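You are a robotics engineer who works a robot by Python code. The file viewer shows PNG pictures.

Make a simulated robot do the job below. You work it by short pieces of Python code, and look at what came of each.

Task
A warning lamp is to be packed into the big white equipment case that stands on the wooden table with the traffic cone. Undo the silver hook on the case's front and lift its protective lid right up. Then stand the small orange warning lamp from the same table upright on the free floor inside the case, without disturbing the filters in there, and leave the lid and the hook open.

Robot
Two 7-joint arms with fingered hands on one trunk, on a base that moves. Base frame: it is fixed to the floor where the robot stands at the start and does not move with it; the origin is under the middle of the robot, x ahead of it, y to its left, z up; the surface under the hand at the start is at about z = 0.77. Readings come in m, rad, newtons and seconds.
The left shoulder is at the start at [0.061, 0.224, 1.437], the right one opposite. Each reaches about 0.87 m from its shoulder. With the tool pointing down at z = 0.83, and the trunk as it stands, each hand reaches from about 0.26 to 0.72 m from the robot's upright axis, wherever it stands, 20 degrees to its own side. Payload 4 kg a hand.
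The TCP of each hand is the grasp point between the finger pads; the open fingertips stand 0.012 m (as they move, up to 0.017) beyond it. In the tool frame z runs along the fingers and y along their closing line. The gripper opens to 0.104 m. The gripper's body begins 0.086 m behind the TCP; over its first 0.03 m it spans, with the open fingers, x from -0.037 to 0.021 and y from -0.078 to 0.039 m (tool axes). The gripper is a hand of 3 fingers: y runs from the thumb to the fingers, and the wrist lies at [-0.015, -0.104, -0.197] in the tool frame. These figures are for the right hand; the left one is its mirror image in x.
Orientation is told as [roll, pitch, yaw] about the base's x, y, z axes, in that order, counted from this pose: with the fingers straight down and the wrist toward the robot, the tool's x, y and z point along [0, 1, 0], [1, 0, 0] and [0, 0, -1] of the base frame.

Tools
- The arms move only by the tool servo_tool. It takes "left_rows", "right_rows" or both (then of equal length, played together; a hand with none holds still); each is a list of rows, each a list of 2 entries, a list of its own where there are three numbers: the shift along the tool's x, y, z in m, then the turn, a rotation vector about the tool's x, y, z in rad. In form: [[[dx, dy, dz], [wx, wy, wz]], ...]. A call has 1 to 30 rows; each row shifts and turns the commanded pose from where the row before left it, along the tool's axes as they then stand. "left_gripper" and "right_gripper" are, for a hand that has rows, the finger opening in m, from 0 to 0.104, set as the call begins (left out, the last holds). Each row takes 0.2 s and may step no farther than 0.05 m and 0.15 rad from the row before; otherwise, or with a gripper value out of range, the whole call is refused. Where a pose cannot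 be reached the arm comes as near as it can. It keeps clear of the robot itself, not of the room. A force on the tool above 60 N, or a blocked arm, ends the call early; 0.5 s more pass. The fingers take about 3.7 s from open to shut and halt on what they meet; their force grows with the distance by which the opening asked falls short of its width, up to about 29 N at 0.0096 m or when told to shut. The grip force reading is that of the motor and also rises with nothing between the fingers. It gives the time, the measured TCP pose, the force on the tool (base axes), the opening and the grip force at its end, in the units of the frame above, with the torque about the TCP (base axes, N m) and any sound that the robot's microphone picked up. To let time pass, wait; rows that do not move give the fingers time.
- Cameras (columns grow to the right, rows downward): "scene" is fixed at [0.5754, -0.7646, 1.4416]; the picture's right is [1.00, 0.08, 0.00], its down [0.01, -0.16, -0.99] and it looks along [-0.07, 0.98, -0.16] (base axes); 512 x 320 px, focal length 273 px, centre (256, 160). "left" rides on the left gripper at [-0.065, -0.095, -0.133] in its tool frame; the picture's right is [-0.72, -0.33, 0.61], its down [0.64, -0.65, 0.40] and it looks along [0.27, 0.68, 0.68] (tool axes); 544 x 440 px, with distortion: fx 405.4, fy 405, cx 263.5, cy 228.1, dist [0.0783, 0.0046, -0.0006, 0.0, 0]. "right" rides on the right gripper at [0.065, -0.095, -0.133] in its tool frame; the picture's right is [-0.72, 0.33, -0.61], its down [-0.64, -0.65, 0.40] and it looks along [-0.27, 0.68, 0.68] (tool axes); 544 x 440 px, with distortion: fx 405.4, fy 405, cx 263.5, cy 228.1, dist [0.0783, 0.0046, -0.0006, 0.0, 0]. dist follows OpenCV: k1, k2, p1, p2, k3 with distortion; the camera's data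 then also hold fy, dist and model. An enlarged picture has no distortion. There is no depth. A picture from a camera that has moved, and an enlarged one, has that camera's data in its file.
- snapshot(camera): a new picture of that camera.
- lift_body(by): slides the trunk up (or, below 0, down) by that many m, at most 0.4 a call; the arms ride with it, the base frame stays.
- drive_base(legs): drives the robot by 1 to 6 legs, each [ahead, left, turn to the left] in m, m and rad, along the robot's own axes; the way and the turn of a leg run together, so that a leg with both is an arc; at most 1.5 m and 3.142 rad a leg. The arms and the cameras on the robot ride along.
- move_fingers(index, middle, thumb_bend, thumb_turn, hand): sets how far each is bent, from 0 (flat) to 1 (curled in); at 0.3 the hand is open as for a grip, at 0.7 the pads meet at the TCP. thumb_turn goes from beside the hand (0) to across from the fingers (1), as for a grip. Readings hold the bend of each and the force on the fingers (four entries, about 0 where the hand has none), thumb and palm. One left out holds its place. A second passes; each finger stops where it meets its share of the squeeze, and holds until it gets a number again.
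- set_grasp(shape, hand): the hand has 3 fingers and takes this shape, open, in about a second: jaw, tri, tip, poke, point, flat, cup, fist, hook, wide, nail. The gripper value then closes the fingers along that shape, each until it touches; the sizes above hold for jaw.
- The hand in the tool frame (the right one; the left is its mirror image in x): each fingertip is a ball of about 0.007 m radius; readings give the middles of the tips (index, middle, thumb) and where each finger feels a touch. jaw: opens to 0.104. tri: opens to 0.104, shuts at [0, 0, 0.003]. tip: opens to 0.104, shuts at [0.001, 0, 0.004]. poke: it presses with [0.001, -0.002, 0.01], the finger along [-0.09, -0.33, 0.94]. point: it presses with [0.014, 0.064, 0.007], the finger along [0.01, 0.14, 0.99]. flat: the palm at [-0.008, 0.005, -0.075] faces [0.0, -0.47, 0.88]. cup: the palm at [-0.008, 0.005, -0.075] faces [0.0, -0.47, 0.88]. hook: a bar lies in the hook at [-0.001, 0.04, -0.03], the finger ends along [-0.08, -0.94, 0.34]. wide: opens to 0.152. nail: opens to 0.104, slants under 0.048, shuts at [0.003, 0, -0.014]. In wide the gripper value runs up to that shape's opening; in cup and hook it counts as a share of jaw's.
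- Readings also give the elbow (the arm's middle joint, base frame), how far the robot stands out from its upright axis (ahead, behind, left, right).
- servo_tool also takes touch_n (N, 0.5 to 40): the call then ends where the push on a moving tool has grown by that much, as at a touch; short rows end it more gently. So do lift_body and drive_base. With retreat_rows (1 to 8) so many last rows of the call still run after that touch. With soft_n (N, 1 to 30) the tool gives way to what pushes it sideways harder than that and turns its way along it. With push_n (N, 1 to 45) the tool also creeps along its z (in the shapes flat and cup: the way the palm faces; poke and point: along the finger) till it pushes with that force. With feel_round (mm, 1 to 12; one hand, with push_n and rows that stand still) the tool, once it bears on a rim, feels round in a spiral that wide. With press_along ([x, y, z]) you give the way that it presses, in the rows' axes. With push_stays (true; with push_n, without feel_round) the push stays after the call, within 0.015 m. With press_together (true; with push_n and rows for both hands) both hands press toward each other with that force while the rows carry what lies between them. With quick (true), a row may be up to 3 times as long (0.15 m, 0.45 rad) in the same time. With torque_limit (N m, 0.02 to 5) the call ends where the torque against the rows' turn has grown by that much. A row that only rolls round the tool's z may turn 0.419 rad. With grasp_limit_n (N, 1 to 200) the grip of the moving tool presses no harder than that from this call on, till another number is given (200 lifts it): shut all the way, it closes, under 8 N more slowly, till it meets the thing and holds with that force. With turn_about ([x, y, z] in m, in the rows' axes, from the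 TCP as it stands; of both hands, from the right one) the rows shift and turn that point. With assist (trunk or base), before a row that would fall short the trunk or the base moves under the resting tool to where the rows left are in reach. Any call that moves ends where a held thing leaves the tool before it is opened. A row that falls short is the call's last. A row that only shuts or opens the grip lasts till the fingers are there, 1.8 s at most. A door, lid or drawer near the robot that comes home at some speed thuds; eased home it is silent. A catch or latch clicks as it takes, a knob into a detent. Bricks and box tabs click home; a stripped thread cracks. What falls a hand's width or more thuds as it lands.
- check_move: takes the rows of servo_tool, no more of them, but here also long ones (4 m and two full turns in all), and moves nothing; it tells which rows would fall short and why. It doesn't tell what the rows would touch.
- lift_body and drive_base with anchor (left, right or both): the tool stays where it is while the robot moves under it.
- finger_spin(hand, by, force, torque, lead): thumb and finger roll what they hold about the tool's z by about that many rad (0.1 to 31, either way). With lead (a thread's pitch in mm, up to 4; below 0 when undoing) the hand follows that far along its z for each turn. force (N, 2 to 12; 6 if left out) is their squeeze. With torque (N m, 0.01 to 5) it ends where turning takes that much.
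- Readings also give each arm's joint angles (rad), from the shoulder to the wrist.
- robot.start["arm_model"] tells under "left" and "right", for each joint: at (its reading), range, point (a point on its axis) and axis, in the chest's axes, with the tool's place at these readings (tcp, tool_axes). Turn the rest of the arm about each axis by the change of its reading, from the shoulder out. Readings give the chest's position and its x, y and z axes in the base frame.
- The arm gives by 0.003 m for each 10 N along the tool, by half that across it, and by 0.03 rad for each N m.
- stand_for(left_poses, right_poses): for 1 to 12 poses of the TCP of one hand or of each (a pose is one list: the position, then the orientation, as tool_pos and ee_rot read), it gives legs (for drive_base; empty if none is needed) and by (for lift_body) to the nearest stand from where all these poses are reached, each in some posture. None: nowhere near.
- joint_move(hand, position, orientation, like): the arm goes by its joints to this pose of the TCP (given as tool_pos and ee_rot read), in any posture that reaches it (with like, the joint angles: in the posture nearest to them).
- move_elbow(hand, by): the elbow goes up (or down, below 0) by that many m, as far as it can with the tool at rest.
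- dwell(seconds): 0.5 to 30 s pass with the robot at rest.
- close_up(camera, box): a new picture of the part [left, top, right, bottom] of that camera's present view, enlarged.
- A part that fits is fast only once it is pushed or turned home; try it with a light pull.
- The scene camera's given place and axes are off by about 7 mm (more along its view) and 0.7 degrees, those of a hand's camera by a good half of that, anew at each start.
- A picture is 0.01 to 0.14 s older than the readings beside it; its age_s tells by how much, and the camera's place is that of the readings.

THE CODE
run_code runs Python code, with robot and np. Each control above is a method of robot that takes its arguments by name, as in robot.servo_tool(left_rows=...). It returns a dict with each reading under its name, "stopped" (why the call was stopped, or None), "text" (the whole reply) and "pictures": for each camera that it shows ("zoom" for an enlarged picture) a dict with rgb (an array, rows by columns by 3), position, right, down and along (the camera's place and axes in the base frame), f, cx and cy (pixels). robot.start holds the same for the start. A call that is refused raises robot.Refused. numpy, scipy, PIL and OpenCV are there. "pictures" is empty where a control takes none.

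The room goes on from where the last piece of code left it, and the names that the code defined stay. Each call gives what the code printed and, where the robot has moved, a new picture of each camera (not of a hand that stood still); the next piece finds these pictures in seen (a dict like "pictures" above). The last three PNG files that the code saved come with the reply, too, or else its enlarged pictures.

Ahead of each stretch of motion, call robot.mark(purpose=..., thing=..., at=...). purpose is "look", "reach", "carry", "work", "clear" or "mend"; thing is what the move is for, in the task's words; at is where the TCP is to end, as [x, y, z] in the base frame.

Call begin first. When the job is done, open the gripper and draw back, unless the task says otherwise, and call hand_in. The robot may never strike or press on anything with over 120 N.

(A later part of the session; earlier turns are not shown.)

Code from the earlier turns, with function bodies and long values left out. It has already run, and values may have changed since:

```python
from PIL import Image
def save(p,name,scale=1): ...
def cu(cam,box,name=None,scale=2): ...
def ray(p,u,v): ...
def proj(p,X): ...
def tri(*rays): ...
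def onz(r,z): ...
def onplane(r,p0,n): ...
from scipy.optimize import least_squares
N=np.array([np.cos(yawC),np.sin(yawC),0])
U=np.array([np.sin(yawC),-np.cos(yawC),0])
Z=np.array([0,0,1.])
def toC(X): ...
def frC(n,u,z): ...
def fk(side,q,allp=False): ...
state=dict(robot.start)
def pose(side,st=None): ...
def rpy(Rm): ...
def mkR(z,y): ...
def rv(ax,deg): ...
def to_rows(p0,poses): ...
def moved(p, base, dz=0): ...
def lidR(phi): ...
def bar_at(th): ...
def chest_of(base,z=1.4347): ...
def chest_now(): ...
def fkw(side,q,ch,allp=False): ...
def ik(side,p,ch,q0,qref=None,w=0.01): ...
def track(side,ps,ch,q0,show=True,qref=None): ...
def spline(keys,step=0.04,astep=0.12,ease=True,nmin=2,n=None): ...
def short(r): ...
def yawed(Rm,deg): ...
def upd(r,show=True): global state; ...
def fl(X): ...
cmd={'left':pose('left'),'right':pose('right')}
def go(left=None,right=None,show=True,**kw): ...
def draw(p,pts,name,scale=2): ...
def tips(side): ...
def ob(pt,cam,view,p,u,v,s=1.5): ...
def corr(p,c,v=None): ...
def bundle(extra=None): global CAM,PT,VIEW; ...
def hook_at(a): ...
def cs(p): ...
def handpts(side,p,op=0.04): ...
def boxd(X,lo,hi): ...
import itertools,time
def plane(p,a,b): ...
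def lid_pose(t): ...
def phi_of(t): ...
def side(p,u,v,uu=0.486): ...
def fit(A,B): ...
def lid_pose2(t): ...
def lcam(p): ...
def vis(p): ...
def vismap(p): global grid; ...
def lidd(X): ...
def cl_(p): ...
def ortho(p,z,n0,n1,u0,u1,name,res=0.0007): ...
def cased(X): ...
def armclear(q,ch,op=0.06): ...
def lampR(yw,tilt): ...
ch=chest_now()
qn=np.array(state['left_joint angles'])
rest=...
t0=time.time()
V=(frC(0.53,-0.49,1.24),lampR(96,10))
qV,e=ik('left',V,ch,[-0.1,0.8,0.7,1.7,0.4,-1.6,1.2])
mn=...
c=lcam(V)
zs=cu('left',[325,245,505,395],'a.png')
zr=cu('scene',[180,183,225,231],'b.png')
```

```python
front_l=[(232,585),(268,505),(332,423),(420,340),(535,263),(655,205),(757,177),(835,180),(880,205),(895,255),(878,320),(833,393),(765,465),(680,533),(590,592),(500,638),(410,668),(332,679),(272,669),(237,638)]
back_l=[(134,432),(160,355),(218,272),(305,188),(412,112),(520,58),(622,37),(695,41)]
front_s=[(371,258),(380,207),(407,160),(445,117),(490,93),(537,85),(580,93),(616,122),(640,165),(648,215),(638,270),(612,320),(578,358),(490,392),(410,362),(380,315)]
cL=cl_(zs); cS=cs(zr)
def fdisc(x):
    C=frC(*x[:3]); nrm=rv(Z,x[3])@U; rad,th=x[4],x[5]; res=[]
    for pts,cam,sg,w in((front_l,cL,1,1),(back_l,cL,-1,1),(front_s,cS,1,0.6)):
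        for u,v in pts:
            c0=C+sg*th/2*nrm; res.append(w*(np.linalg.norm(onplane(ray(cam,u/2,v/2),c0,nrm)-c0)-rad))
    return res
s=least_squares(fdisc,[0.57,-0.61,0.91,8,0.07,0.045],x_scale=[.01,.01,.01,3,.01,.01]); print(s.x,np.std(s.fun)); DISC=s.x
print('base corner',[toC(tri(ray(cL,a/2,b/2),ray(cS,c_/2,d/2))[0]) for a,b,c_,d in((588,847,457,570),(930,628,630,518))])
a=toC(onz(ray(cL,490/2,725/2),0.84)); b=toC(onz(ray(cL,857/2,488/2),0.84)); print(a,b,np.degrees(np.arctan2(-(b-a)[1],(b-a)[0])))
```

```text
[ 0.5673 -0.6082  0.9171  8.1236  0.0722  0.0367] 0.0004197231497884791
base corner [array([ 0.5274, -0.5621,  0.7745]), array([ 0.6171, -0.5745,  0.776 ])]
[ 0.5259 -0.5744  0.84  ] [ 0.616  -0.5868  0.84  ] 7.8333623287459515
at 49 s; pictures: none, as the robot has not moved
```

```python
GP=frC(0.5665,-0.6082,0.963)
ch=chest_now(); qn=np.array(state['left_joint angles'])
def lamp_pts(p,G):
    # outline of the lamp, carried from the grasp pose G to pose p
    C=frC(*DISC[:3]); a=rv(Z,8)@N; b=rv(Z,8)@U; X=[]
    for sa in(-1,1):
        for sb in(-1,1): X.append(C+sa*0.056*a+sb*0.04*b-0.152*Z)
    for t in np.radians(np.arange(0,360,45)): 
        for sb in(-1,1): X.append(C+0.079*(a*np.cos(t)+Z*np.sin(t))+sb*0.018*b)
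    return [p[0]+p[1]@G[1].T@(x-G[0]) for x in X]
for tilt in (0,10):
  G=(GP,lampR(98,tilt))
  appr=spline([cmd['left'],(GP+0.10*Z,G[1]),G],n=8,ease=False)
  qg=track('left',appr,ch,qn,False)[-1]; print('tilt',tilt,np.round(qg,2))
  for yw,n,u in ((-30,0.79,0.23),(0,0.81,0.22),(30,0.81,0.21),(50,0.80,0.20),(70,0.78,0.18)):
    keys=[G,(GP+0.10*Z,G[1]),(frC(0.65,-0.42,1.29),lampR(98+(yw-98)*0.3,tilt)),(frC(0.76,-0.13,1.385),lampR(98+(yw-98)*0.7,tilt)),(frC(n,u,1.33),lampR(yw,tilt))]
    carry=spline(keys,n=22,ease=False); down=[(frC(n,u,z),lampR(yw,tilt)) for z in (1.25,1.15,1.05,0.97)]
    qs=track('left',carry+down,ch,qg,False); q2=qs[-1]; pts=fkw('left',q2,ch,True)[2]
    print(yw,n,u,np.round(q2,2),'elb',np.round(toC(pts[3]),2),'wr',np.round(toC(pts[5]),2),[float(a) for a in armclear(q2,ch)],'max elb z',round(max(fkw('left',q,ch,True)[2][3][2] for q in qs),2),'lamp',round(min(cased(X) for p in carry+down for X in lamp_pts(p,G)),3))
    print('   ',short(robot.check_move(left_rows=to_rows(cmd['left'],appr[1::2]+carry+down)))[:150])
```

```text
tilt 0 [-0.29  0.9   0.98  0.55  0.12 -0.99  1.18]
-30 0.79 0.23 [ 0.5   0.77 -0.61  1.29  0.57 -0.84  0.61] elb [ 0.51 -0.08  1.24] wr [0.71 0.16 1.17] [0.027, 0.008, 0.074] max elb z 1.45 lamp 0.042
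    every row is in reach
0 0.81 0.22 [ 0.6   0.72 -0.72  1.21  0.34 -1.09  1.24] elb [ 0.52 -0.05  1.25] wr [0.71 0.2  1.17] [0.027, 0.013, 0.071] max elb z 1.45 lamp 0.038
    every row is in reach
30 0.81 0.21 [-1.1   2.52  0.49  1.88  1.1  -0.71  2.34] elb [ 0.52 -0.09  1.58] wr [0.64 0.08 1.34] [0.057, 0.155, 0.385] max elb z 1.62 lamp 0.032
    every row is in reach
50 0.8 0.2 [-1.1   2.52  0.51  1.88  1.31 -0.83  2.5 ] elb [ 0.52 -0.09  1.58] wr [0.64 0.09 1.34] [0.055, 0.159, 0.386] max elb z 1.6 lamp 0.032
    every row is in reach
70 0.78 0.18 [-1.1   2.52  0.52  1.87  1.51 -0.92  2.68] elb [ 0.52 -0.09  1.58] wr [0.64 0.09 1.34] [0.043, 0.161, 0.386] max elb z 1.59 lamp 0.037
    every row is in reach
tilt 10 [-0.37  0.76  1.09  0.78  0.14 -0.93  1.22]
-30 0.79 0.23 [ 0.46  0.77 -0.52  1.24  0.79 -0.75  0.46] elb [ 0.5  -0.09  1.23] wr [0.72 0.14 1.16] [0.043, 0.004, 0.077] max elb z 1.43 lamp 0.042
    every row is in reach
0 0.81 0.22 [ 0.5   0.74 -0.6   1.27  0.37 -0.95  1.24] elb [ 0.51 -0.07  1.23] wr [0.71 0.17 1.16] [0.027, 0.002, 0.072] max elb z 1.42 lamp 0.038
    every row is in reach
30 0.81 0.21 [-1.1   2.52  0.46  1.9   0.95 -0.64  2.56] elb [ 0.52 -0.09  1.58] wr [0.63 0.07 1.33] [0.062, 0.147, 0.385] max elb z 1.64 lamp 0.032
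    every row is in reach
50 0.8 0.2 [-1.1   2.52  0.49  1.91  1.16 -0.77  2.7 ] elb [ 0.52 -0.09  1.58] wr [0.63 0.08 1.33] [0.063, 0.151, 0.385] max elb z 1.62 lamp 0.032
    every row is in reach
70 0.78 0.18 [-1.1   2.52  0.5   1.91  1.36 -0.88  2.86] elb [ 0.52 -0.09  1.58] wr [0.63 0.09 1.34] [0.048, 0.153, 0.386] max elb z 1.6 lamp 0.037
    every row is in reach
at 49 s; pictures: scene
```

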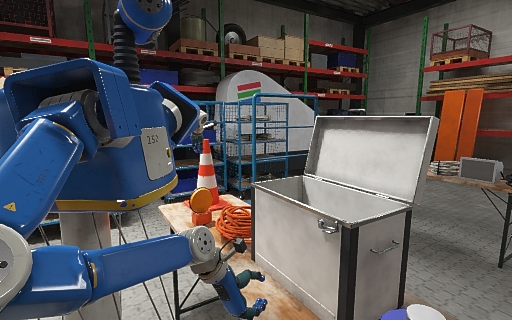

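```python
tilt=8; G=(GP,lampR(98,tilt))
appr=spline([cmd['left'],(GP+0.11*Z+0.012*U,G[1]),(GP+0.05*Z,G[1]),G],n=15)
print([np.round(toC(p[0]),3) for p in appr[-8:]])
s=short(robot.check_move(left_rows=to_rows(cmd['left'],appr))); print(s)
if 'every row' in s:
    robot.mark(purpose='reach',thing='orange warning lamp',at=fl(GP))
    r=go(left=appr,left_gripper=0.072)
    zr2=cu('scene',[170,160,235,231],'b.png')
```

```text
[array([ 0.564, -0.585,  1.103]), array([ 0.566, -0.594,  1.079]), array([ 0.567, -0.601,  1.055]), array([ 0.567, -0.606,  1.03 ]), array([ 0.566, -0.609,  1.004]), array([ 0.566, -0.609,  0.983]), array([ 0.566, -0.608,  0.97 ]), array([ 0.567, -0.608,  0.963])]
every row is in reach
stopped: None t 53.0 base [0.1222, -0.0531, -0.0] chest [0.1273, -0.0519, 1.4304]
left C [ 0.5668 -0.6096  0.9636] F [-0.4  0.5  0.6] T [ 0.01 -0.02  0.  ] open 0.0725 gf 0.1 ff [0.1, 0.0, 0.1, 0.0, 0.0, 0.0] q [-0.37  0.77  1.09  0.78  0.13 -0.97  1.22] elb [ 0.32 -0.27  1.23]
right C [0.3299 0.4689 1.0282] F [-0.7  0.3  0.7] T [ 0.01  0.05 -0.01] open 0.0354 gf 0.0 ff [0.0, 0.1, 0.0, 0.1, 0.1, 0.1] q [ 0.2   1.12 -1.    2.27 -2.86  0.82  0.24] elb [-0.11  0.6   1.27]
   left joints allow a turn about the tool's z of : [0.873, -0.349]
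left err [ 0.0003 -0.0014  0.0006] [ 0.003 -0.002  0.007]
at 53 s; pictures: scene, left, b.png
```

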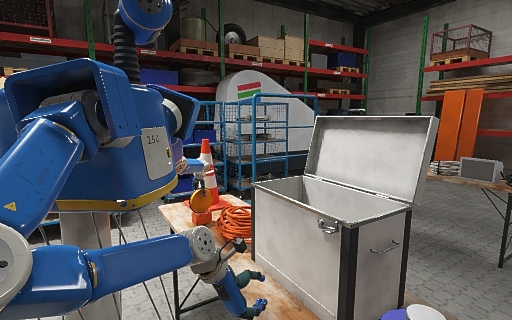

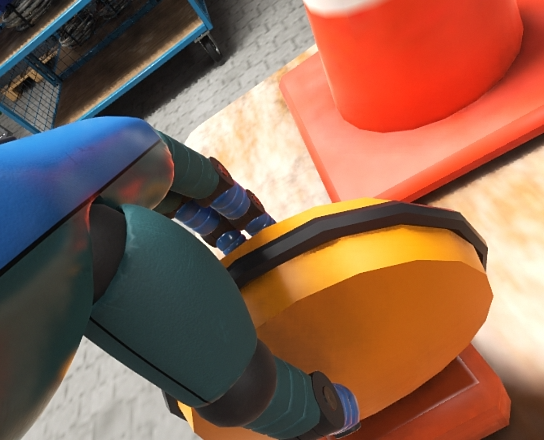

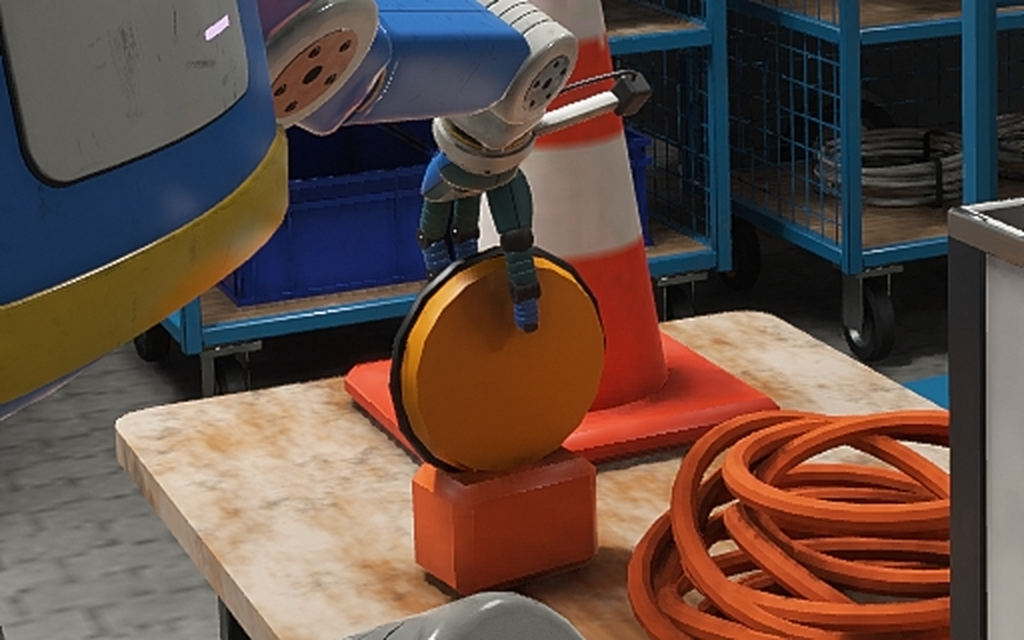

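```python
r=go(left=[G],left_gripper=0.0,grasp_limit_n=200)
print(state['left_fingertips'])
zr2=cu('scene',[170,160,235,231],'b.png')
```

```text
stopped: None t 55.2 base [0.1222, -0.0531, -0.0] chest [0.1274, -0.052, 1.4304]
left C [ 0.5664 -0.6097  0.9639] F [-0.3  0.6  0.1] T [ 0.03 -0.03 -0.03] open 0.0332 gf 29.0 ff [18.4, 10.0, 0.1, 0.0, 28.9, 0.0] q [-0.37  0.77  1.09  0.78  0.13 -0.97  1.21] elb [ 0.32 -0.27  1.23]
right C [0.33   0.4689 1.0282] F [ 0.3  0.1 -0.3] T [-0.02  0.01 -0.02] open 0.0354 gf 0.0 ff [0.0, 0.0, 0.0, 0.0, 0.0, 0.0] q [ 0.2   1.12 -1.    2.27 -2.86  0.82  0.24] elb [-0.11  0.6   1.27]
   left_mean force : [0.03, 0.0, 0.14]
   left_touch : [[-0.0051, 0.0202, 0.0049], [0.0106, 0.0202, 0.004], [0.001, -0.0255, 0.0033]]
   right_mean force : [0.06, 0.14, 0.15]
   left joints allow a turn about the tool's z of : [0.873, -0.349]
left err [-0.0001 -0.0015  0.0009] [ 0.003 -0.002  0.007]
[[-0.006, 0.0238, 0.0033], [0.0111, 0.0241, 0.0043], [-0.0006, -0.0292, 0.0025]]
at 55 s; pictures: scene, left, b.png
```

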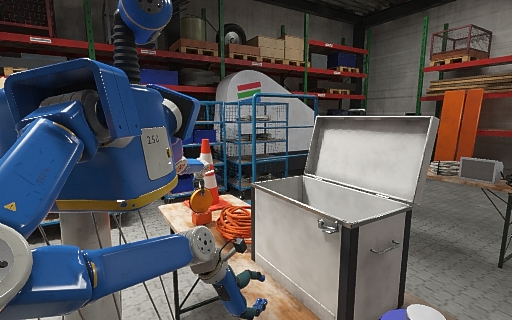

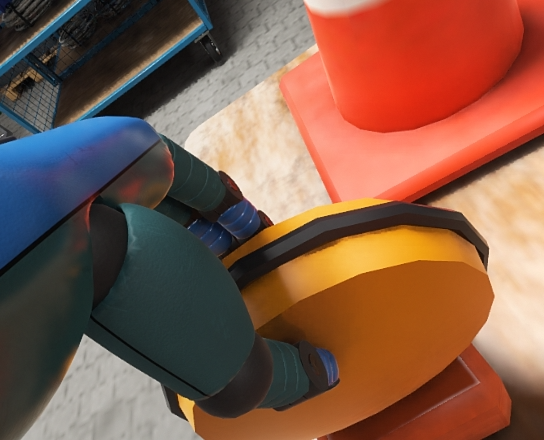

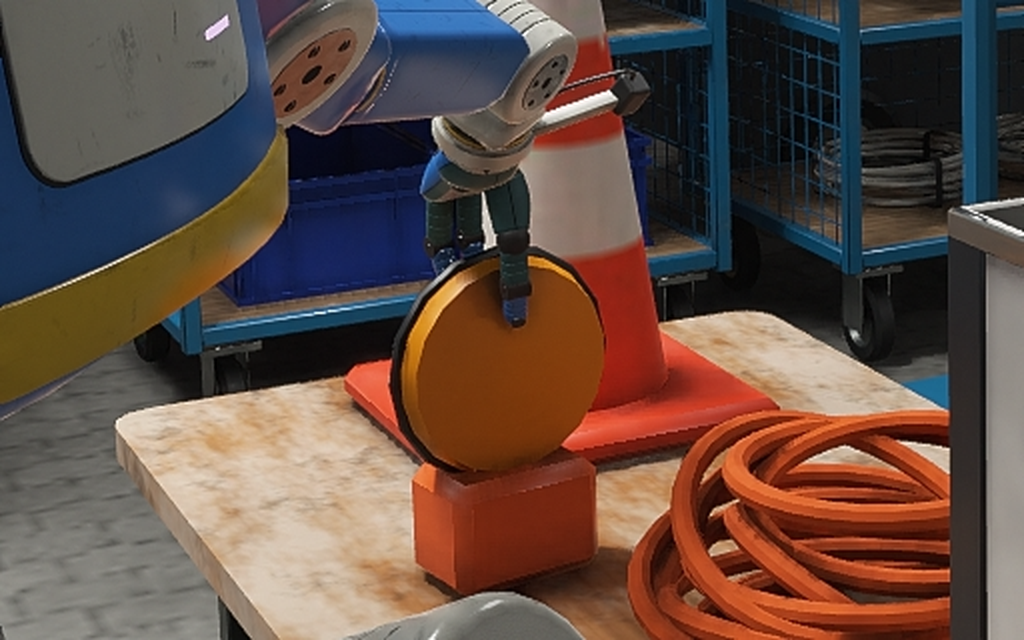

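```python
PG=seen['left']
PLACE=frC(0.79,0.215,0.97)
robot.mark(purpose='carry',thing='orange warning lamp',at=fl(PLACE))
r=go(left=spline([G,(GP+0.08*Z,G[1])],n=6))
print(state['left_fingertips'])
zr2=cu('scene',[170,150,235,231],'b.png')
```

```text
stopped: None t 57.5 base [0.1222, -0.053, -0.0] chest [0.1265, -0.0479, 1.4284]
left C [ 0.5661 -0.6098  1.0431] F [ 0.8  0.3 -9. ] T [-0.02  0.02 -0.03] open 0.032 gf 28.7 ff [17.3, 9.6, 0.0, 0.0, 27.0, 0.0] q [-0.47  0.76  1.16  1.07  0.19 -1.22  1.18] elb [ 0.29 -0.29  1.24]
right C [0.3313 0.4673 1.0296] F [0.1 1.1 0.2] T [-0.01  0.   -0.02] open 0.0354 gf 0.0 ff [0.0, 0.1, 0.0, 0.0, 0.0, 0.1] q [ 0.2   1.12 -1.    2.27 -2.86  0.82  0.24] elb [-0.11  0.6   1.27]
   left_touch : [[-0.0051, 0.0201, 0.0054], [0.0101, 0.0198, 0.0049], [0.0005, -0.0253, 0.0035]]
   left joints allow a turn about the tool's z of : [1.571, -0.698]
left err [-0.0004 -0.0016  0.0001] [ 0.004 -0.002  0.005]
[[-0.0053, 0.0238, 0.0034], [0.0111, 0.0241, 0.0043], [-0.0006, -0.0292, 0.0025]]
at 57 s; pictures: scene, left, b.png
```

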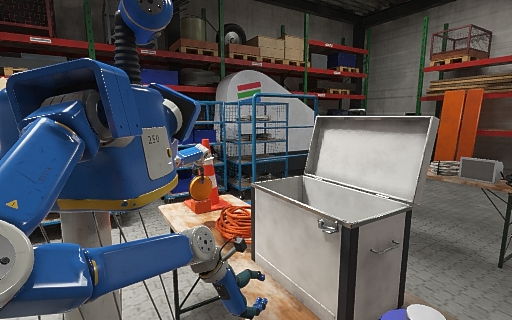

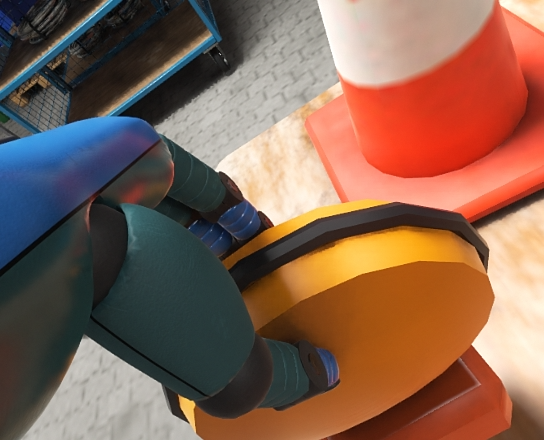

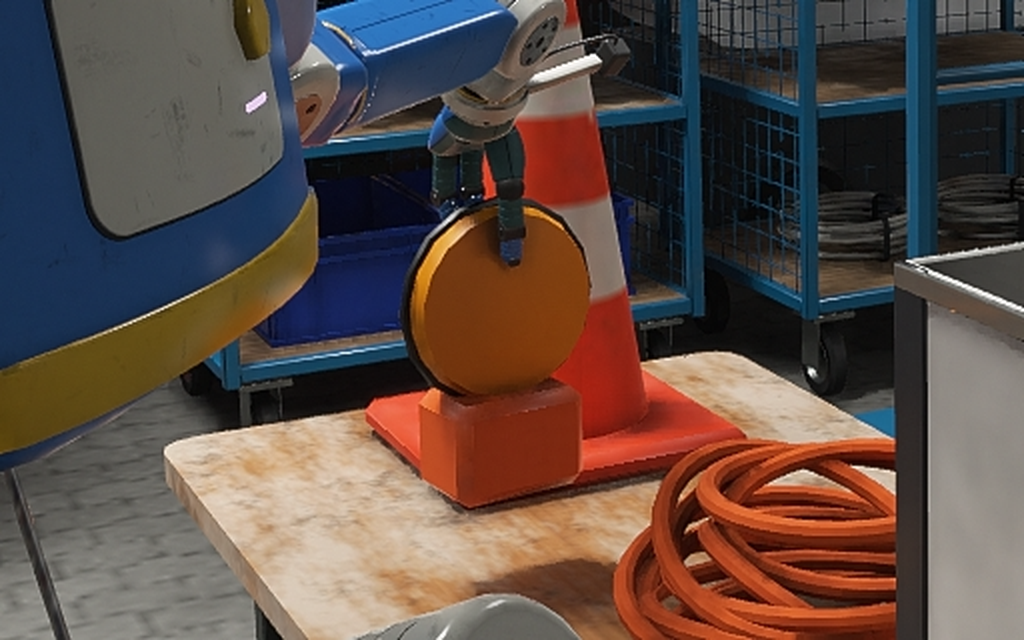

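```python
ch=chest_now(); qn=np.array(state['left_joint angles'])
yw=-22; Rp=lampR(yw,tilt); PLACE=frC(0.79,0.218,0.97)
keys=[cmd['left'],(frC(0.585,-0.575,1.16),lampR(90,tilt)),(frC(0.66,-0.41,1.32),lampR(58,tilt)),(frC(0.755,-0.13,1.395),lampR(12,tilt)),(frC(0.79,0.13,1.375),lampR(yw+4,tilt)),(frC(0.79,0.218,1.29),Rp)]
carry=spline(keys,n=28); down=[(frC(0.79,0.218,z),Rp) for z in (1.12,0.965)]
rows=to_rows(cmd['left'],carry); print(max(np.linalg.norm(r_[0]) for r_ in rows),max(np.linalg.norm(r_[1]) for r_ in rows))
qs=track('left',carry+down,ch,qn,False)
print(np.round(qs[-1],2),[float(a) for a in armclear(qs[-1],ch)],[float(round(fkw('left',q,ch,True)[2][3][2],2)) for q in qs])
print(np.round([min(cased(X) for X in lamp_pts(p,G)) for p in carry+down],3))
s=short(robot.check_move(left_rows=to_rows(cmd['left'],carry+down))); print(s)
carry=spline(keys,n=30); rows=to_rows(cmd['left'],carry)
ok=max(np.linalg.norm(r_[0]) for r_ in rows)<0.05 and max(np.linalg.norm(r_[1]) for r_ in rows)<0.15 and min(cased(X) for p in carry for X in lamp_pts(p,G))>0.04 and qs[-1][0]>0
if ok and 'every row' in s:
    r=go(left=carry)
    zt=cu('scene',[200,70,440,240],'b.png')
```

```text
0.04512462072968832 0.11390271889390154
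[ 0.46  0.81 -0.61  1.31  0.61 -0.78  0.78] [0.029, 0.004, 0.078] [1.24, 1.25, 1.25, 1.26, 1.27, 1.28, 1.29, 1.3, 1.3, 1.31, 1.32, 1.33, 1.34, 1.35, 1.36, 1.37, 1.39, 1.4, 1.43, 1.46, 1.46, 1.44, 1.43, 1.41, 1.4, 1.38, 1.37, 1.37, 1.3, 1.24]
[0.503 0.499 0.493 0.478 0.457 0.43  0.398 0.362 0.325 0.286 0.248 0.21
 0.173 0.137 0.103 0.074 0.057 0.061 0.081 0.068 0.07  0.086 0.079 0.065
 0.058 0.057 0.057 0.057 0.057 0.057]
every row is in reach
stopped: None t 64.7 base [0.1222, -0.0531, -0.0] chest [0.1314, -0.0518, 1.4287]
left C [0.7945 0.2165 1.2901] F [ 0.3 -0.3 -7.5] T [-0.    0.04  0.  ] open 0.0313 gf 29.0 ff [16.9, 9.3, 0.0, 0.1, 26.3, 0.0] q [-0.92  2.54  0.64  1.57  1.86 -0.51  0.89] elb [ 0.51 -0.08  1.61]
right C [0.3317 0.4695 1.0288] F [ 0.9 -0.4  0.4] T [0.   0.01 0.01] open 0.0354 gf 0.0 ff [0.0, 0.0, 0.0, 0.0, 0.0, 0.0] q [ 0.2   1.12 -1.    2.28 -2.87  0.83  0.25] elb [-0.11  0.6   1.28]
   left_touch : [[-0.0057, 0.0198, 0.0057], [0.0109, 0.019, 0.0054], [0.0, -0.0256, 0.0037]]
   left joints allow a turn about the tool's z of : [0.349, -0.524]
left err [ 0.0045 -0.0015  0.0001] [ 0.001 -0.003  0.002]
at 65 s; pictures: scene, left, b.png
```

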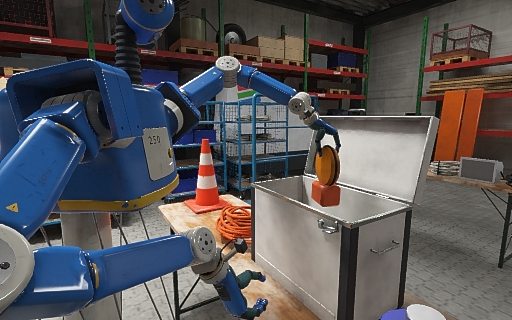

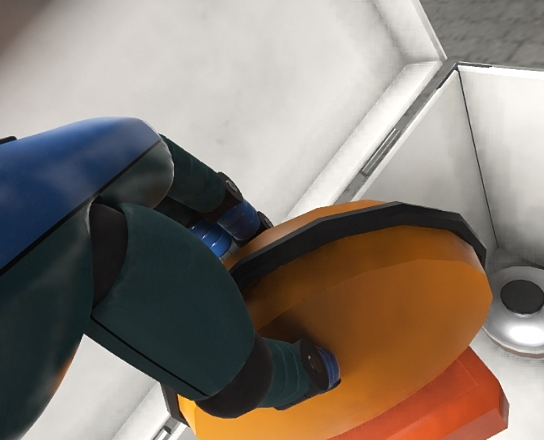

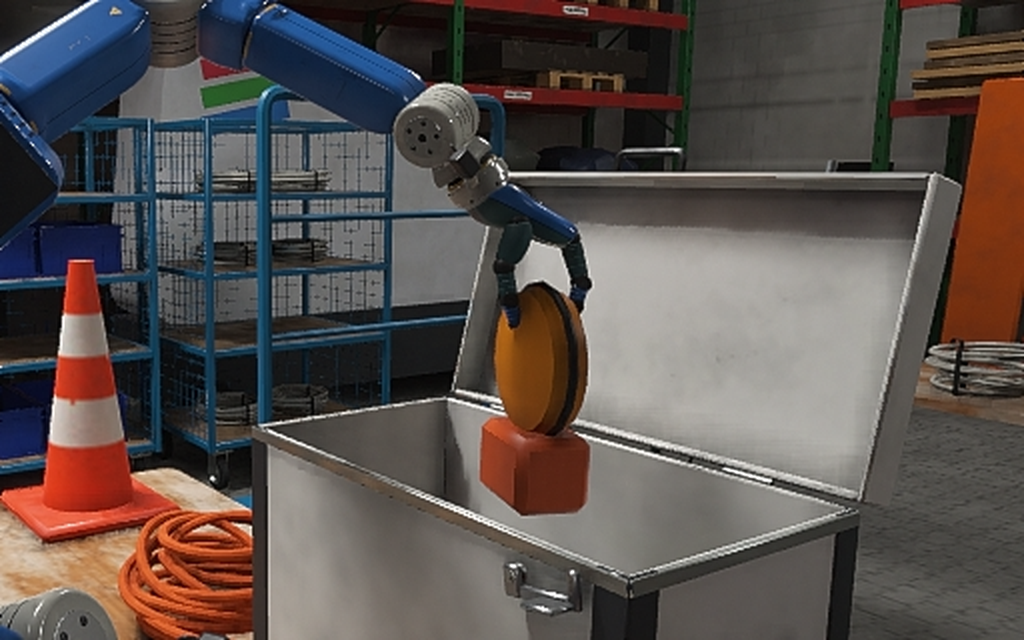

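```python
P,Rm=pose('left')
print(short(robot.check_move(left_rows=to_rows((P,Rm),[(P-0.02*i*Z,Rm) for i in range(1,18)]))))
qn=np.array(state['left_joint angles']); c0,Rc=chest_now()
for dz in (0.2,0.28,0.32,0.33):
    chx=(c0-dz*Z,Rc); pts=fkw('left',qn,chx,True)[2]
    print(dz,[float(a) for a in armclear(qn,chx,0.06)],np.round([toC(p) for p in pts[1:]],3).tolist())
PR=robot.snapshot(camera='right')['pictures']['right']; save(PR,'a.png',2); cR=corr(PR,CAM['right'])
print('table edge',[toC(onz(ray(cR,u,v),0.765)) for u,v in((200,15),(240,130),(268,205),(365,435))])
print('right hand',np.round([np.r_[toC(X),r_] for X,r_ in handpts('right',pose('right'),0.035)],3))
print('lamp',np.round([toC(X) for X in lamp_pts((P,Rm),G)[:4]],3))
im=np.concatenate([PG['rgb'],seen['left']['rgb']],1) if 'left' in seen else PG['rgb']
Image.fromarray(im.astype(np.uint8)).save('c.png')
```

```text
left hand would fall short: row 4, 5, 6, 7, 8, 9, 10, 11, 12, 13, 14, 15, 16, 17 (row 4: joint 1, 2 at its end (1 is at the shoulder); short by 0.005 m and 0.0 rad; another posture of the arm reaches the last pose; with assist the robot looks for a place from which the rows are in reach)
0.2 [0.045, 0.128, 0.225] [[0.246, -0.029, 1.237], [0.321, -0.05, 1.294], [0.511, -0.079, 1.413], [0.59, -0.014, 1.384], [0.71, 0.139, 1.285], [0.738, 0.157, 1.241]]
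0.28 [0.043, 0.064, 0.152] [[0.246, -0.029, 1.157], [0.321, -0.05, 1.214], [0.511, -0.079, 1.333], [0.59, -0.014, 1.304], [0.71, 0.139, 1.205], [0.738, 0.157, 1.161]]
0.32 [0.032, 0.033, 0.117] [[0.246, -0.029, 1.117], [0.321, -0.05, 1.174], [0.511, -0.079, 1.293], [0.59, -0.014, 1.264], [0.71, 0.139, 1.165], [0.738, 0.157, 1.121]]
0.33 [0.029, 0.026, 0.109] [[0.246, -0.029, 1.107], [0.321, -0.05, 1.164], [0.511, -0.079, 1.283], [0.59, -0.014, 1.254], [0.71, 0.139, 1.155], [0.738, 0.157, 1.111]]
table edge [array([0.4074, 0.6772, 0.765 ]), array([0.4102, 0.5621, 0.765 ]), array([0.4103, 0.4773, 0.765 ]), array([0.3982, 0.1831, 0.765 ])]
right hand [[0.332 0.483 1.007 0.008]
 [0.326 0.468 1.002 0.008]
 [0.34  0.459 1.05  0.008]
 [0.315 0.494 0.994 0.011]
 [0.308 0.477 0.988 0.011]
 [0.335 0.457 1.063 0.011]
 [0.296 0.466 1.086 0.016]
 [0.258 0.478 1.094 0.022]
 [0.258 0.493 1.034 0.028]
 [0.239 0.486 1.079 0.03 ]
 [0.216 0.486 1.124 0.035]
 [0.255 0.527 1.176 0.022]
 [0.175 0.483 1.186 0.055]]
lamp [[0.852 0.18  1.092]
 [0.777 0.15  1.092]
 [0.81  0.284 1.092]
 [0.736 0.254 1.092]]
at 65 s; pictures: scene, a.png, c.png
```

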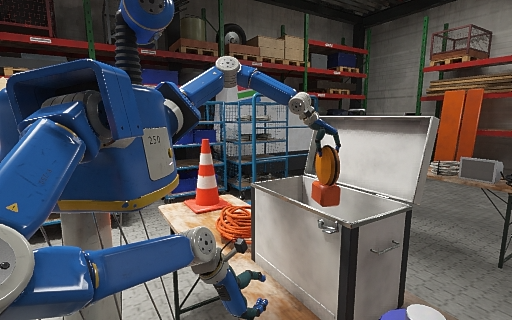

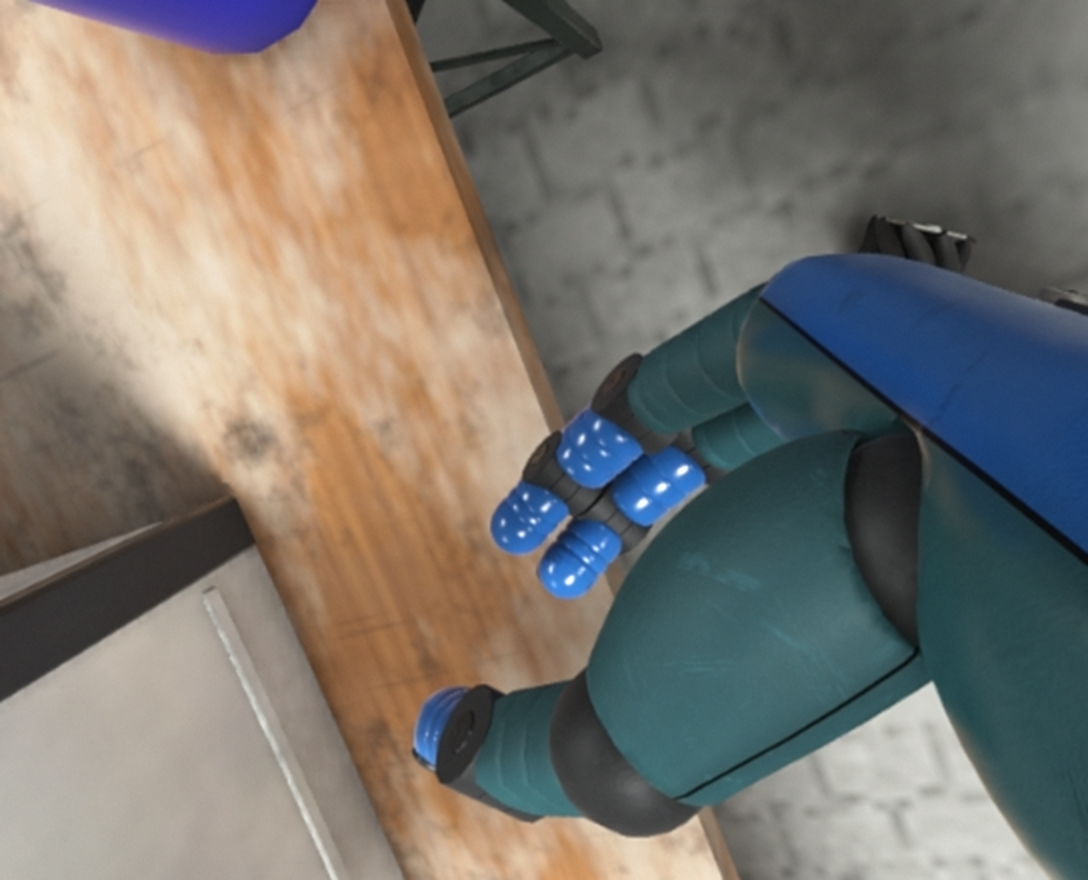

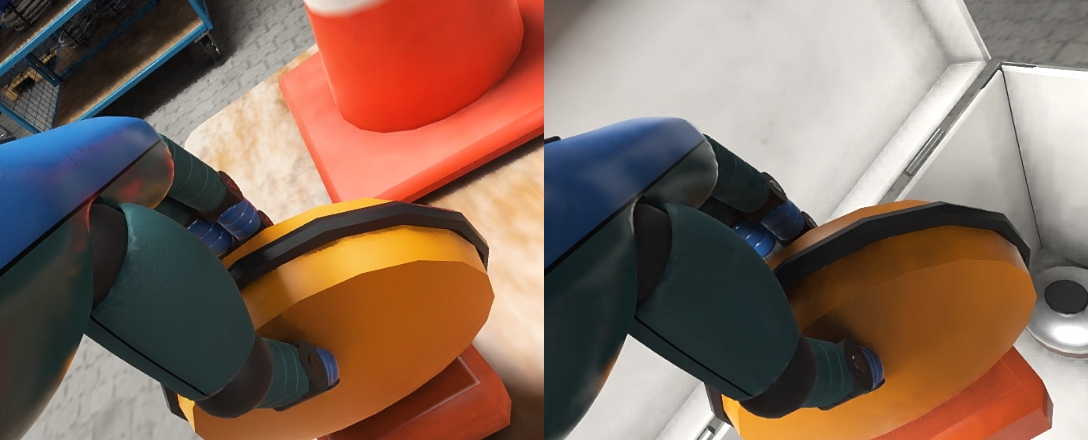

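```python
r=upd(robot.lift_body(by=-0.285))
cmd['left']=pose('left'); cmd['right']=pose('right')
zt=cu('scene',[200,110,440,260],'b.png')
P,Rm=pose('left')
print(short(robot.check_move(left_rows=to_rows((P,Rm),[(P-0.005*i*Z,Rm) for i in range(1,12)]))))
print('tilt vs grasp',np.degrees(toC((Rm@G[1].T)@Z))[:2])
```

```text
stopped: None t 68.8 base [0.1222, -0.0531, -0.0] chest [0.1306, -0.0527, 1.1443]
left C [0.7925 0.2173 1.0049] F [-0.2 -0.9 -8.5] T [ 0.    0.01 -0.01] open 0.0312 gf 28.7 ff [16.8, 10.3, 0.0, 0.1, 27.5, 0.1] q [-0.92  2.55  0.64  1.57  1.86 -0.51  0.89] elb [ 0.51 -0.08  1.33]
right C [0.3311 0.4695 0.7447] F [-0.2 -1.   0.2] T [ 0.01 -0.03  0.01] open 0.0354 gf 0.1 ff [0.0, 0.0, 0.0, 0.0, 0.0, 0.0] q [ 0.2   1.12 -1.    2.27 -2.87  0.83  0.25] elb [-0.11  0.6   0.99]
   left_touch : [[-0.0048, 0.0204, 0.0055], [0.0116, 0.0196, 0.0048], [0.0005, -0.026, 0.0038]]
every row is in reach
tilt vs grasp [0.1675 0.0441]
at 69 s; pictures: scene, right, left, b.png
```

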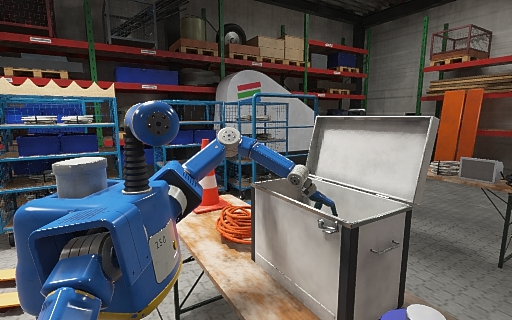

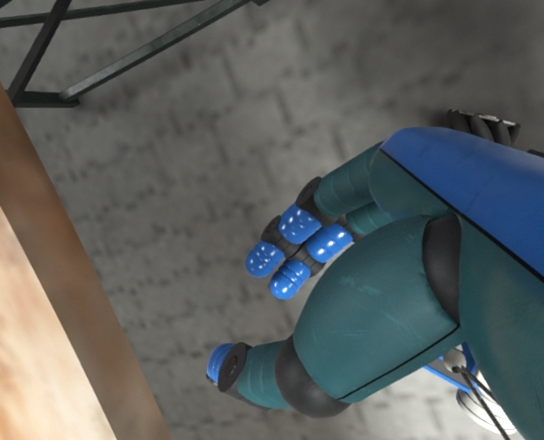

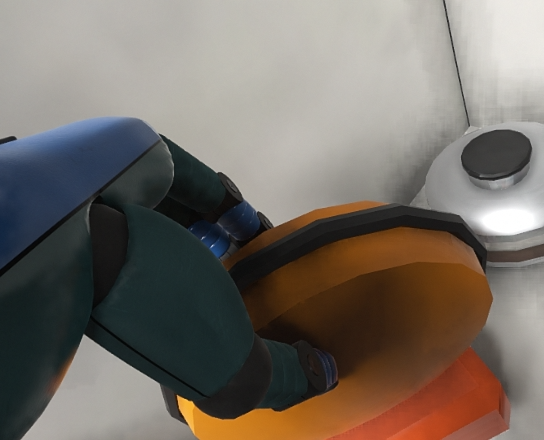

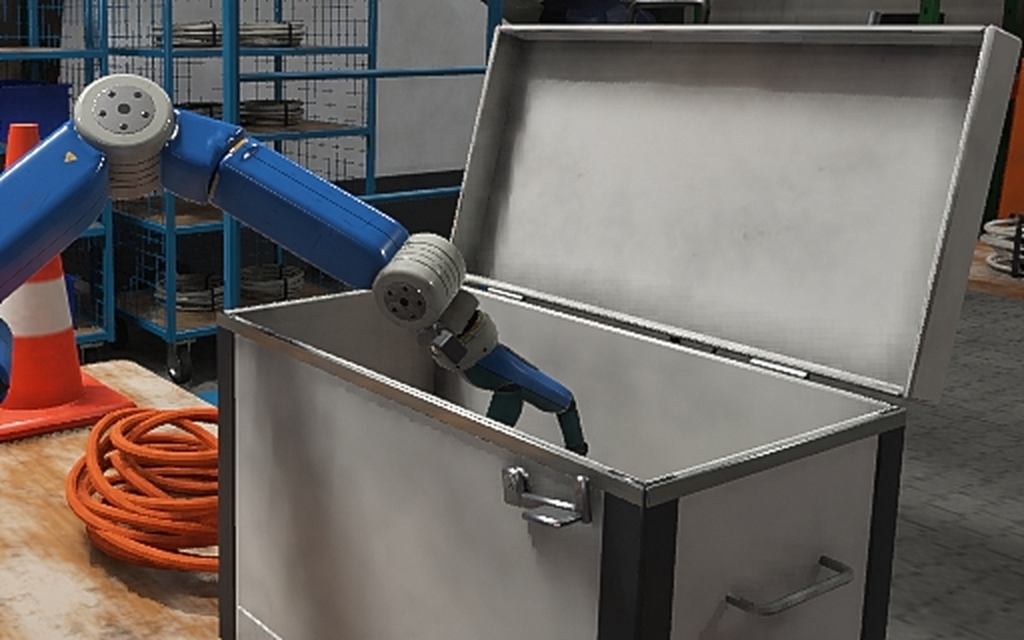

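```python
ds=[0.005,0.010,0.015,0.020,0.024,0.027,0.030,0.0325,0.035,0.0375,0.04,0.0425,0.045,0.0475,0.05]
r=go(left=[(P-d*Z,Rm) for d in ds],touch_n=7)
```

```text
stopped: stopped in row 11 (left hand): the force on the tool changed by as much as was asked; the commanded pose now lies on the row's line, as far along as the tool got t 71.4 base [0.1221, -0.0531, -0.0] chest [0.1283, -0.0521, 1.1437]
left C [0.7924 0.2164 0.9733] F [-0.1 -0.7 -5.5] T [-0.03  0.08 -0.02] open 0.0312 gf 29.1 ff [17.2, 10.5, 0.0, 0.0, 27.8, 0.1] q [-1.    2.56  0.66  1.57  1.78 -0.46  0.96] elb [ 0.51 -0.08  1.32]
right C [0.3309 0.4703 0.7449] F [-1.2  0.3 -0.5] T [ 0.02  0.04 -0.02] open 0.0354 gf 0.1 ff [0.1, 0.0, 0.1, 0.0, 0.1, 0.0] q [ 0.2   1.12 -1.    2.28 -2.87  0.83  0.25] elb [-0.11  0.6   0.99]
   left_touch : [[-0.005, 0.0199, 0.006], [0.0115, 0.0191, 0.0051], [0.0005, -0.0242, 0.0036]]
   left joints allow a turn about the tool's z of : [0.175, -0.349]
   stopped in row 11 (left hand) : the force on the tool changed by as much as was asked; the commanded pose now lies on the row's line, as far along as the tool got
left err [-0.0002 -0.001   0.0184] [-0.    -0.    -0.001]
at 71 s; pictures: scene, left
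```

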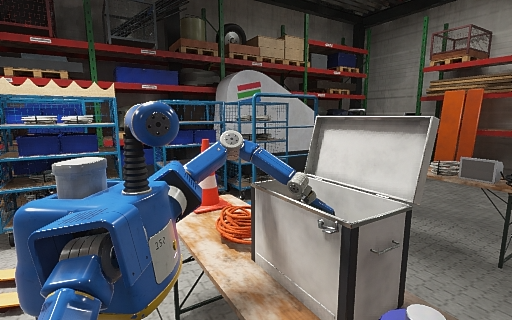

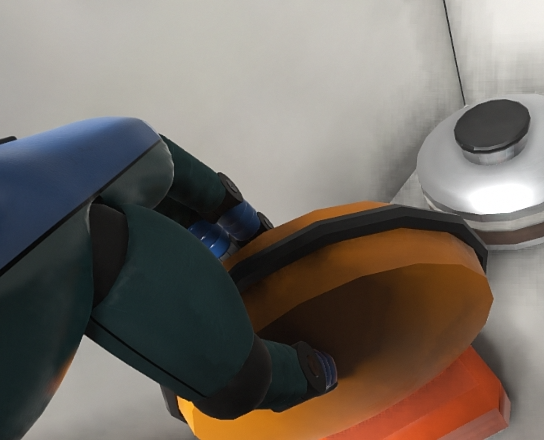

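```python
P,Rm=pose('left'); cmd['left']=(P,Rm)
robot.mark(purpose='clear',thing='orange warning lamp',at=fl(frC(0.60,0.10,1.29)))
r=go(left=[(P-0.0015*Z,Rm)]*7,left_gripper=0.072)
print(state['left_fingertips'])
```

```text
stopped: None t 73.6 base [0.1222, -0.0531, -0.0] chest [0.1284, -0.0535, 1.1439]
left C [0.7938 0.2171 0.9692] F [-0.8  0.4  0.2] T [ 0.02 -0.01  0.02] open 0.0707 gf 0.2 ff [0.0, 0.1, 0.0, 0.1, 0.0, 0.0] q [-1.02  2.56  0.66  1.56  1.78 -0.45  0.96] elb [ 0.52 -0.07  1.31]
right C [0.3303 0.4705 0.7451] F [-0.8  0.3 -0.6] T [-0.    0.04 -0.03] open 0.0354 gf 0.1 ff [0.0, 0.0, 0.1, 0.0, 0.0, 0.0] q [ 0.2   1.12 -1.    2.28 -2.86  0.83  0.25] elb [-0.11  0.6   0.99]
   left_mean force : [0.32, 0.2, 0.1]
   right_mean force : [-0.07, 0.23, -0.19]
   left joints allow a turn about the tool's z of : [0.175, -0.349]
left err [ 0.0014  0.0008 -0.0026] [0.    0.    0.001]
[[-0.0058, 0.0426, 0.0038], [0.0107, 0.0425, 0.0041], [0.0005, -0.044, 0.0033]]
at 74 s; pictures: scene, left
```

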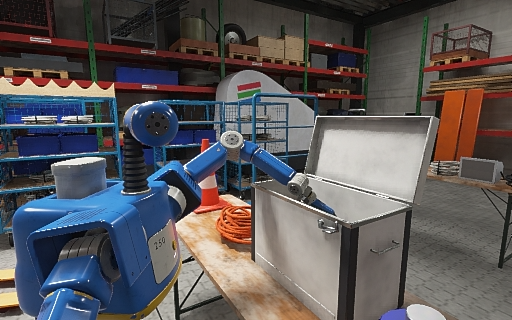

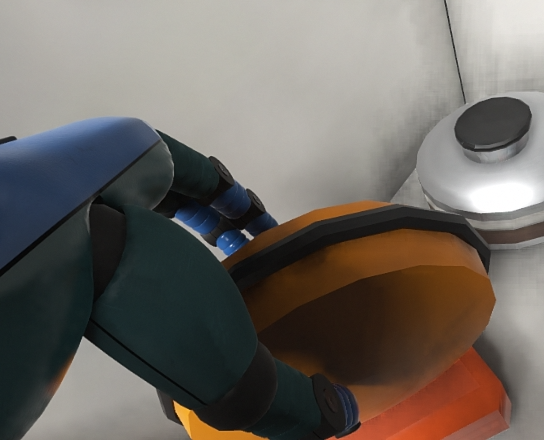

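```python
r=upd(robot.lift_body(by=0.285))
cmd['left']=pose('left'); cmd['right']=pose('right')
for n,u,z,ph,yw in [(0.66,0.12,1.33,105,-10),(0.66,0.14,1.34,108,-5),(0.63,0.10,1.32,100,-15),(0.66,0.10,1.33,110,-15)]:
    p=(frC(n,u,z),yawed(lidR(ph),yw)); print(n,u,z,ph,yw); print(vismap(p))
    path=spline([cmd['left'],p],step=0.03); print(len(path),short(robot.check_move(left_rows=to_rows(cmd['left'],path))))
```

```text
stopped: None t 77.6 base [0.1222, -0.0531, -0.0] chest [0.129, -0.0537, 1.4298]
left C [0.7932 0.2173 1.2562] F [0.2 0.6 0. ] T [ 0.03 -0.04  0.  ] open 0.0707 gf 0.1 ff [0.0, 0.0, 0.1, 0.1, 0.0, 0.1] q [-1.03  2.56  0.68  1.56  1.76 -0.46  0.97] elb [ 0.52 -0.07  1.6 ]
right C [0.3305 0.4701 1.029 ] F [-0.3 -0.4 -0.6] T [0.02 0.03 0.  ] open 0.0354 gf 0.1 ff [0.1, 0.0, 0.0, 0.0, 0.0, 0.0] q [ 0.2   1.12 -1.    2.27 -2.87  0.83  0.25] elb [-0.11  0.6   1.27]
0.66 0.12 1.33 105 -10
############
############
###########.
##########..
#########...
............

8 every row is in reach
0.66 0.14 1.34 108 -5
############
############
############
##########..
#########...
########....

8 every row is in reach
0.63 0.1 1.32 100 -15
############
############
############
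##########..
............
............

9 every row is in reach
0.66 0.1 1.33 110 -15
############
############
############
############
##########..
............

9 every row is in reach
at 78 s; pictures: scene, right, left
```

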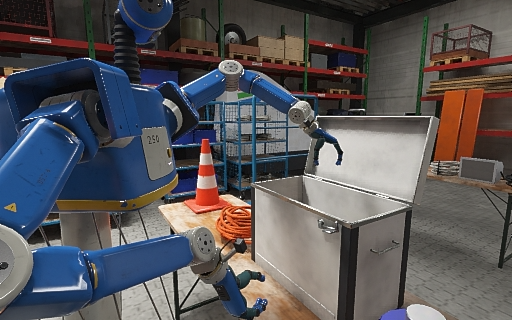

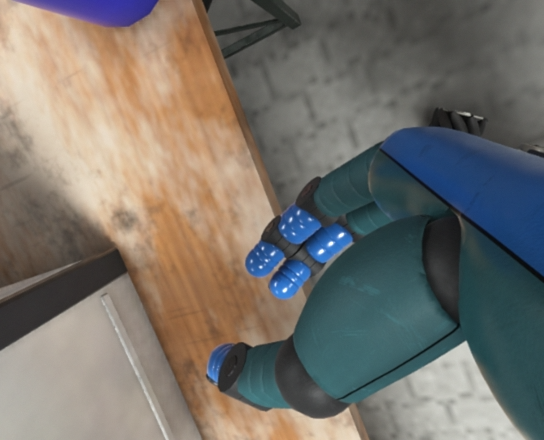

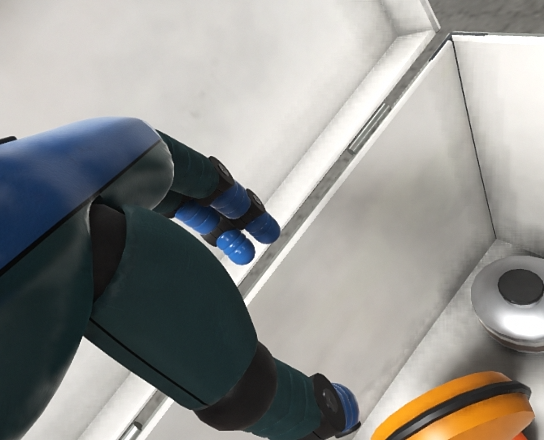

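```python
p=(frC(0.655,0.125,1.34),yawed(lidR(110),-10))
path=spline([cmd['left'],p],step=0.03)
s=short(robot.check_move(left_rows=to_rows(cmd['left'],path))); print(s)
if 'every row' in s:
    robot.mark(purpose='clear',thing='orange warning lamp',at=fl(p[0]))
    r=go(left=path,left_gripper=0.104)
PF=robot.snapshot(camera='left')['pictures']['left']; save(PF,'a.png',2)
ortho(cl_(PF),0.775,0.58,0.95,-0.1,0.52,'b.png')
zt=cu('scene',[150,100,470,320],'c.png')
```

```text
every row is in reach
stopped: None t 79.7 base [0.1222, -0.0531, -0.0] chest [0.1296, -0.0524, 1.4291]
left C [0.656  0.1246 1.3379] F [ 0.3 -0.1 -0.9] T [-0.01  0.06  0.03] open 0.1014 gf 0.1 ff [0.0, 0.0, 0.1, 0.0, 0.0, 0.0] q [-0.54  2.27  0.59  1.92  1.9  -1.16  1.05] elb [ 0.47 -0.17  1.62]
right C [0.3305 0.4701 1.0289] F [-0.5 -0.1 -0.4] T [-0.    0.04  0.  ] open 0.0354 gf 0.0 ff [0.1, 0.0, 0.0, 0.1, 0.1, 0.0] q [ 0.2   1.12 -1.    2.27 -2.87  0.83  0.25] elb [-0.11  0.6   1.27]
   left joints allow a turn about the tool's z of : [1.571, -1.222]
left err [ 0.001  -0.0004 -0.0021] [-0.004  0.001  0.003]
at 80 s; pictures: scene, left, a.png, b.png, c.png
```

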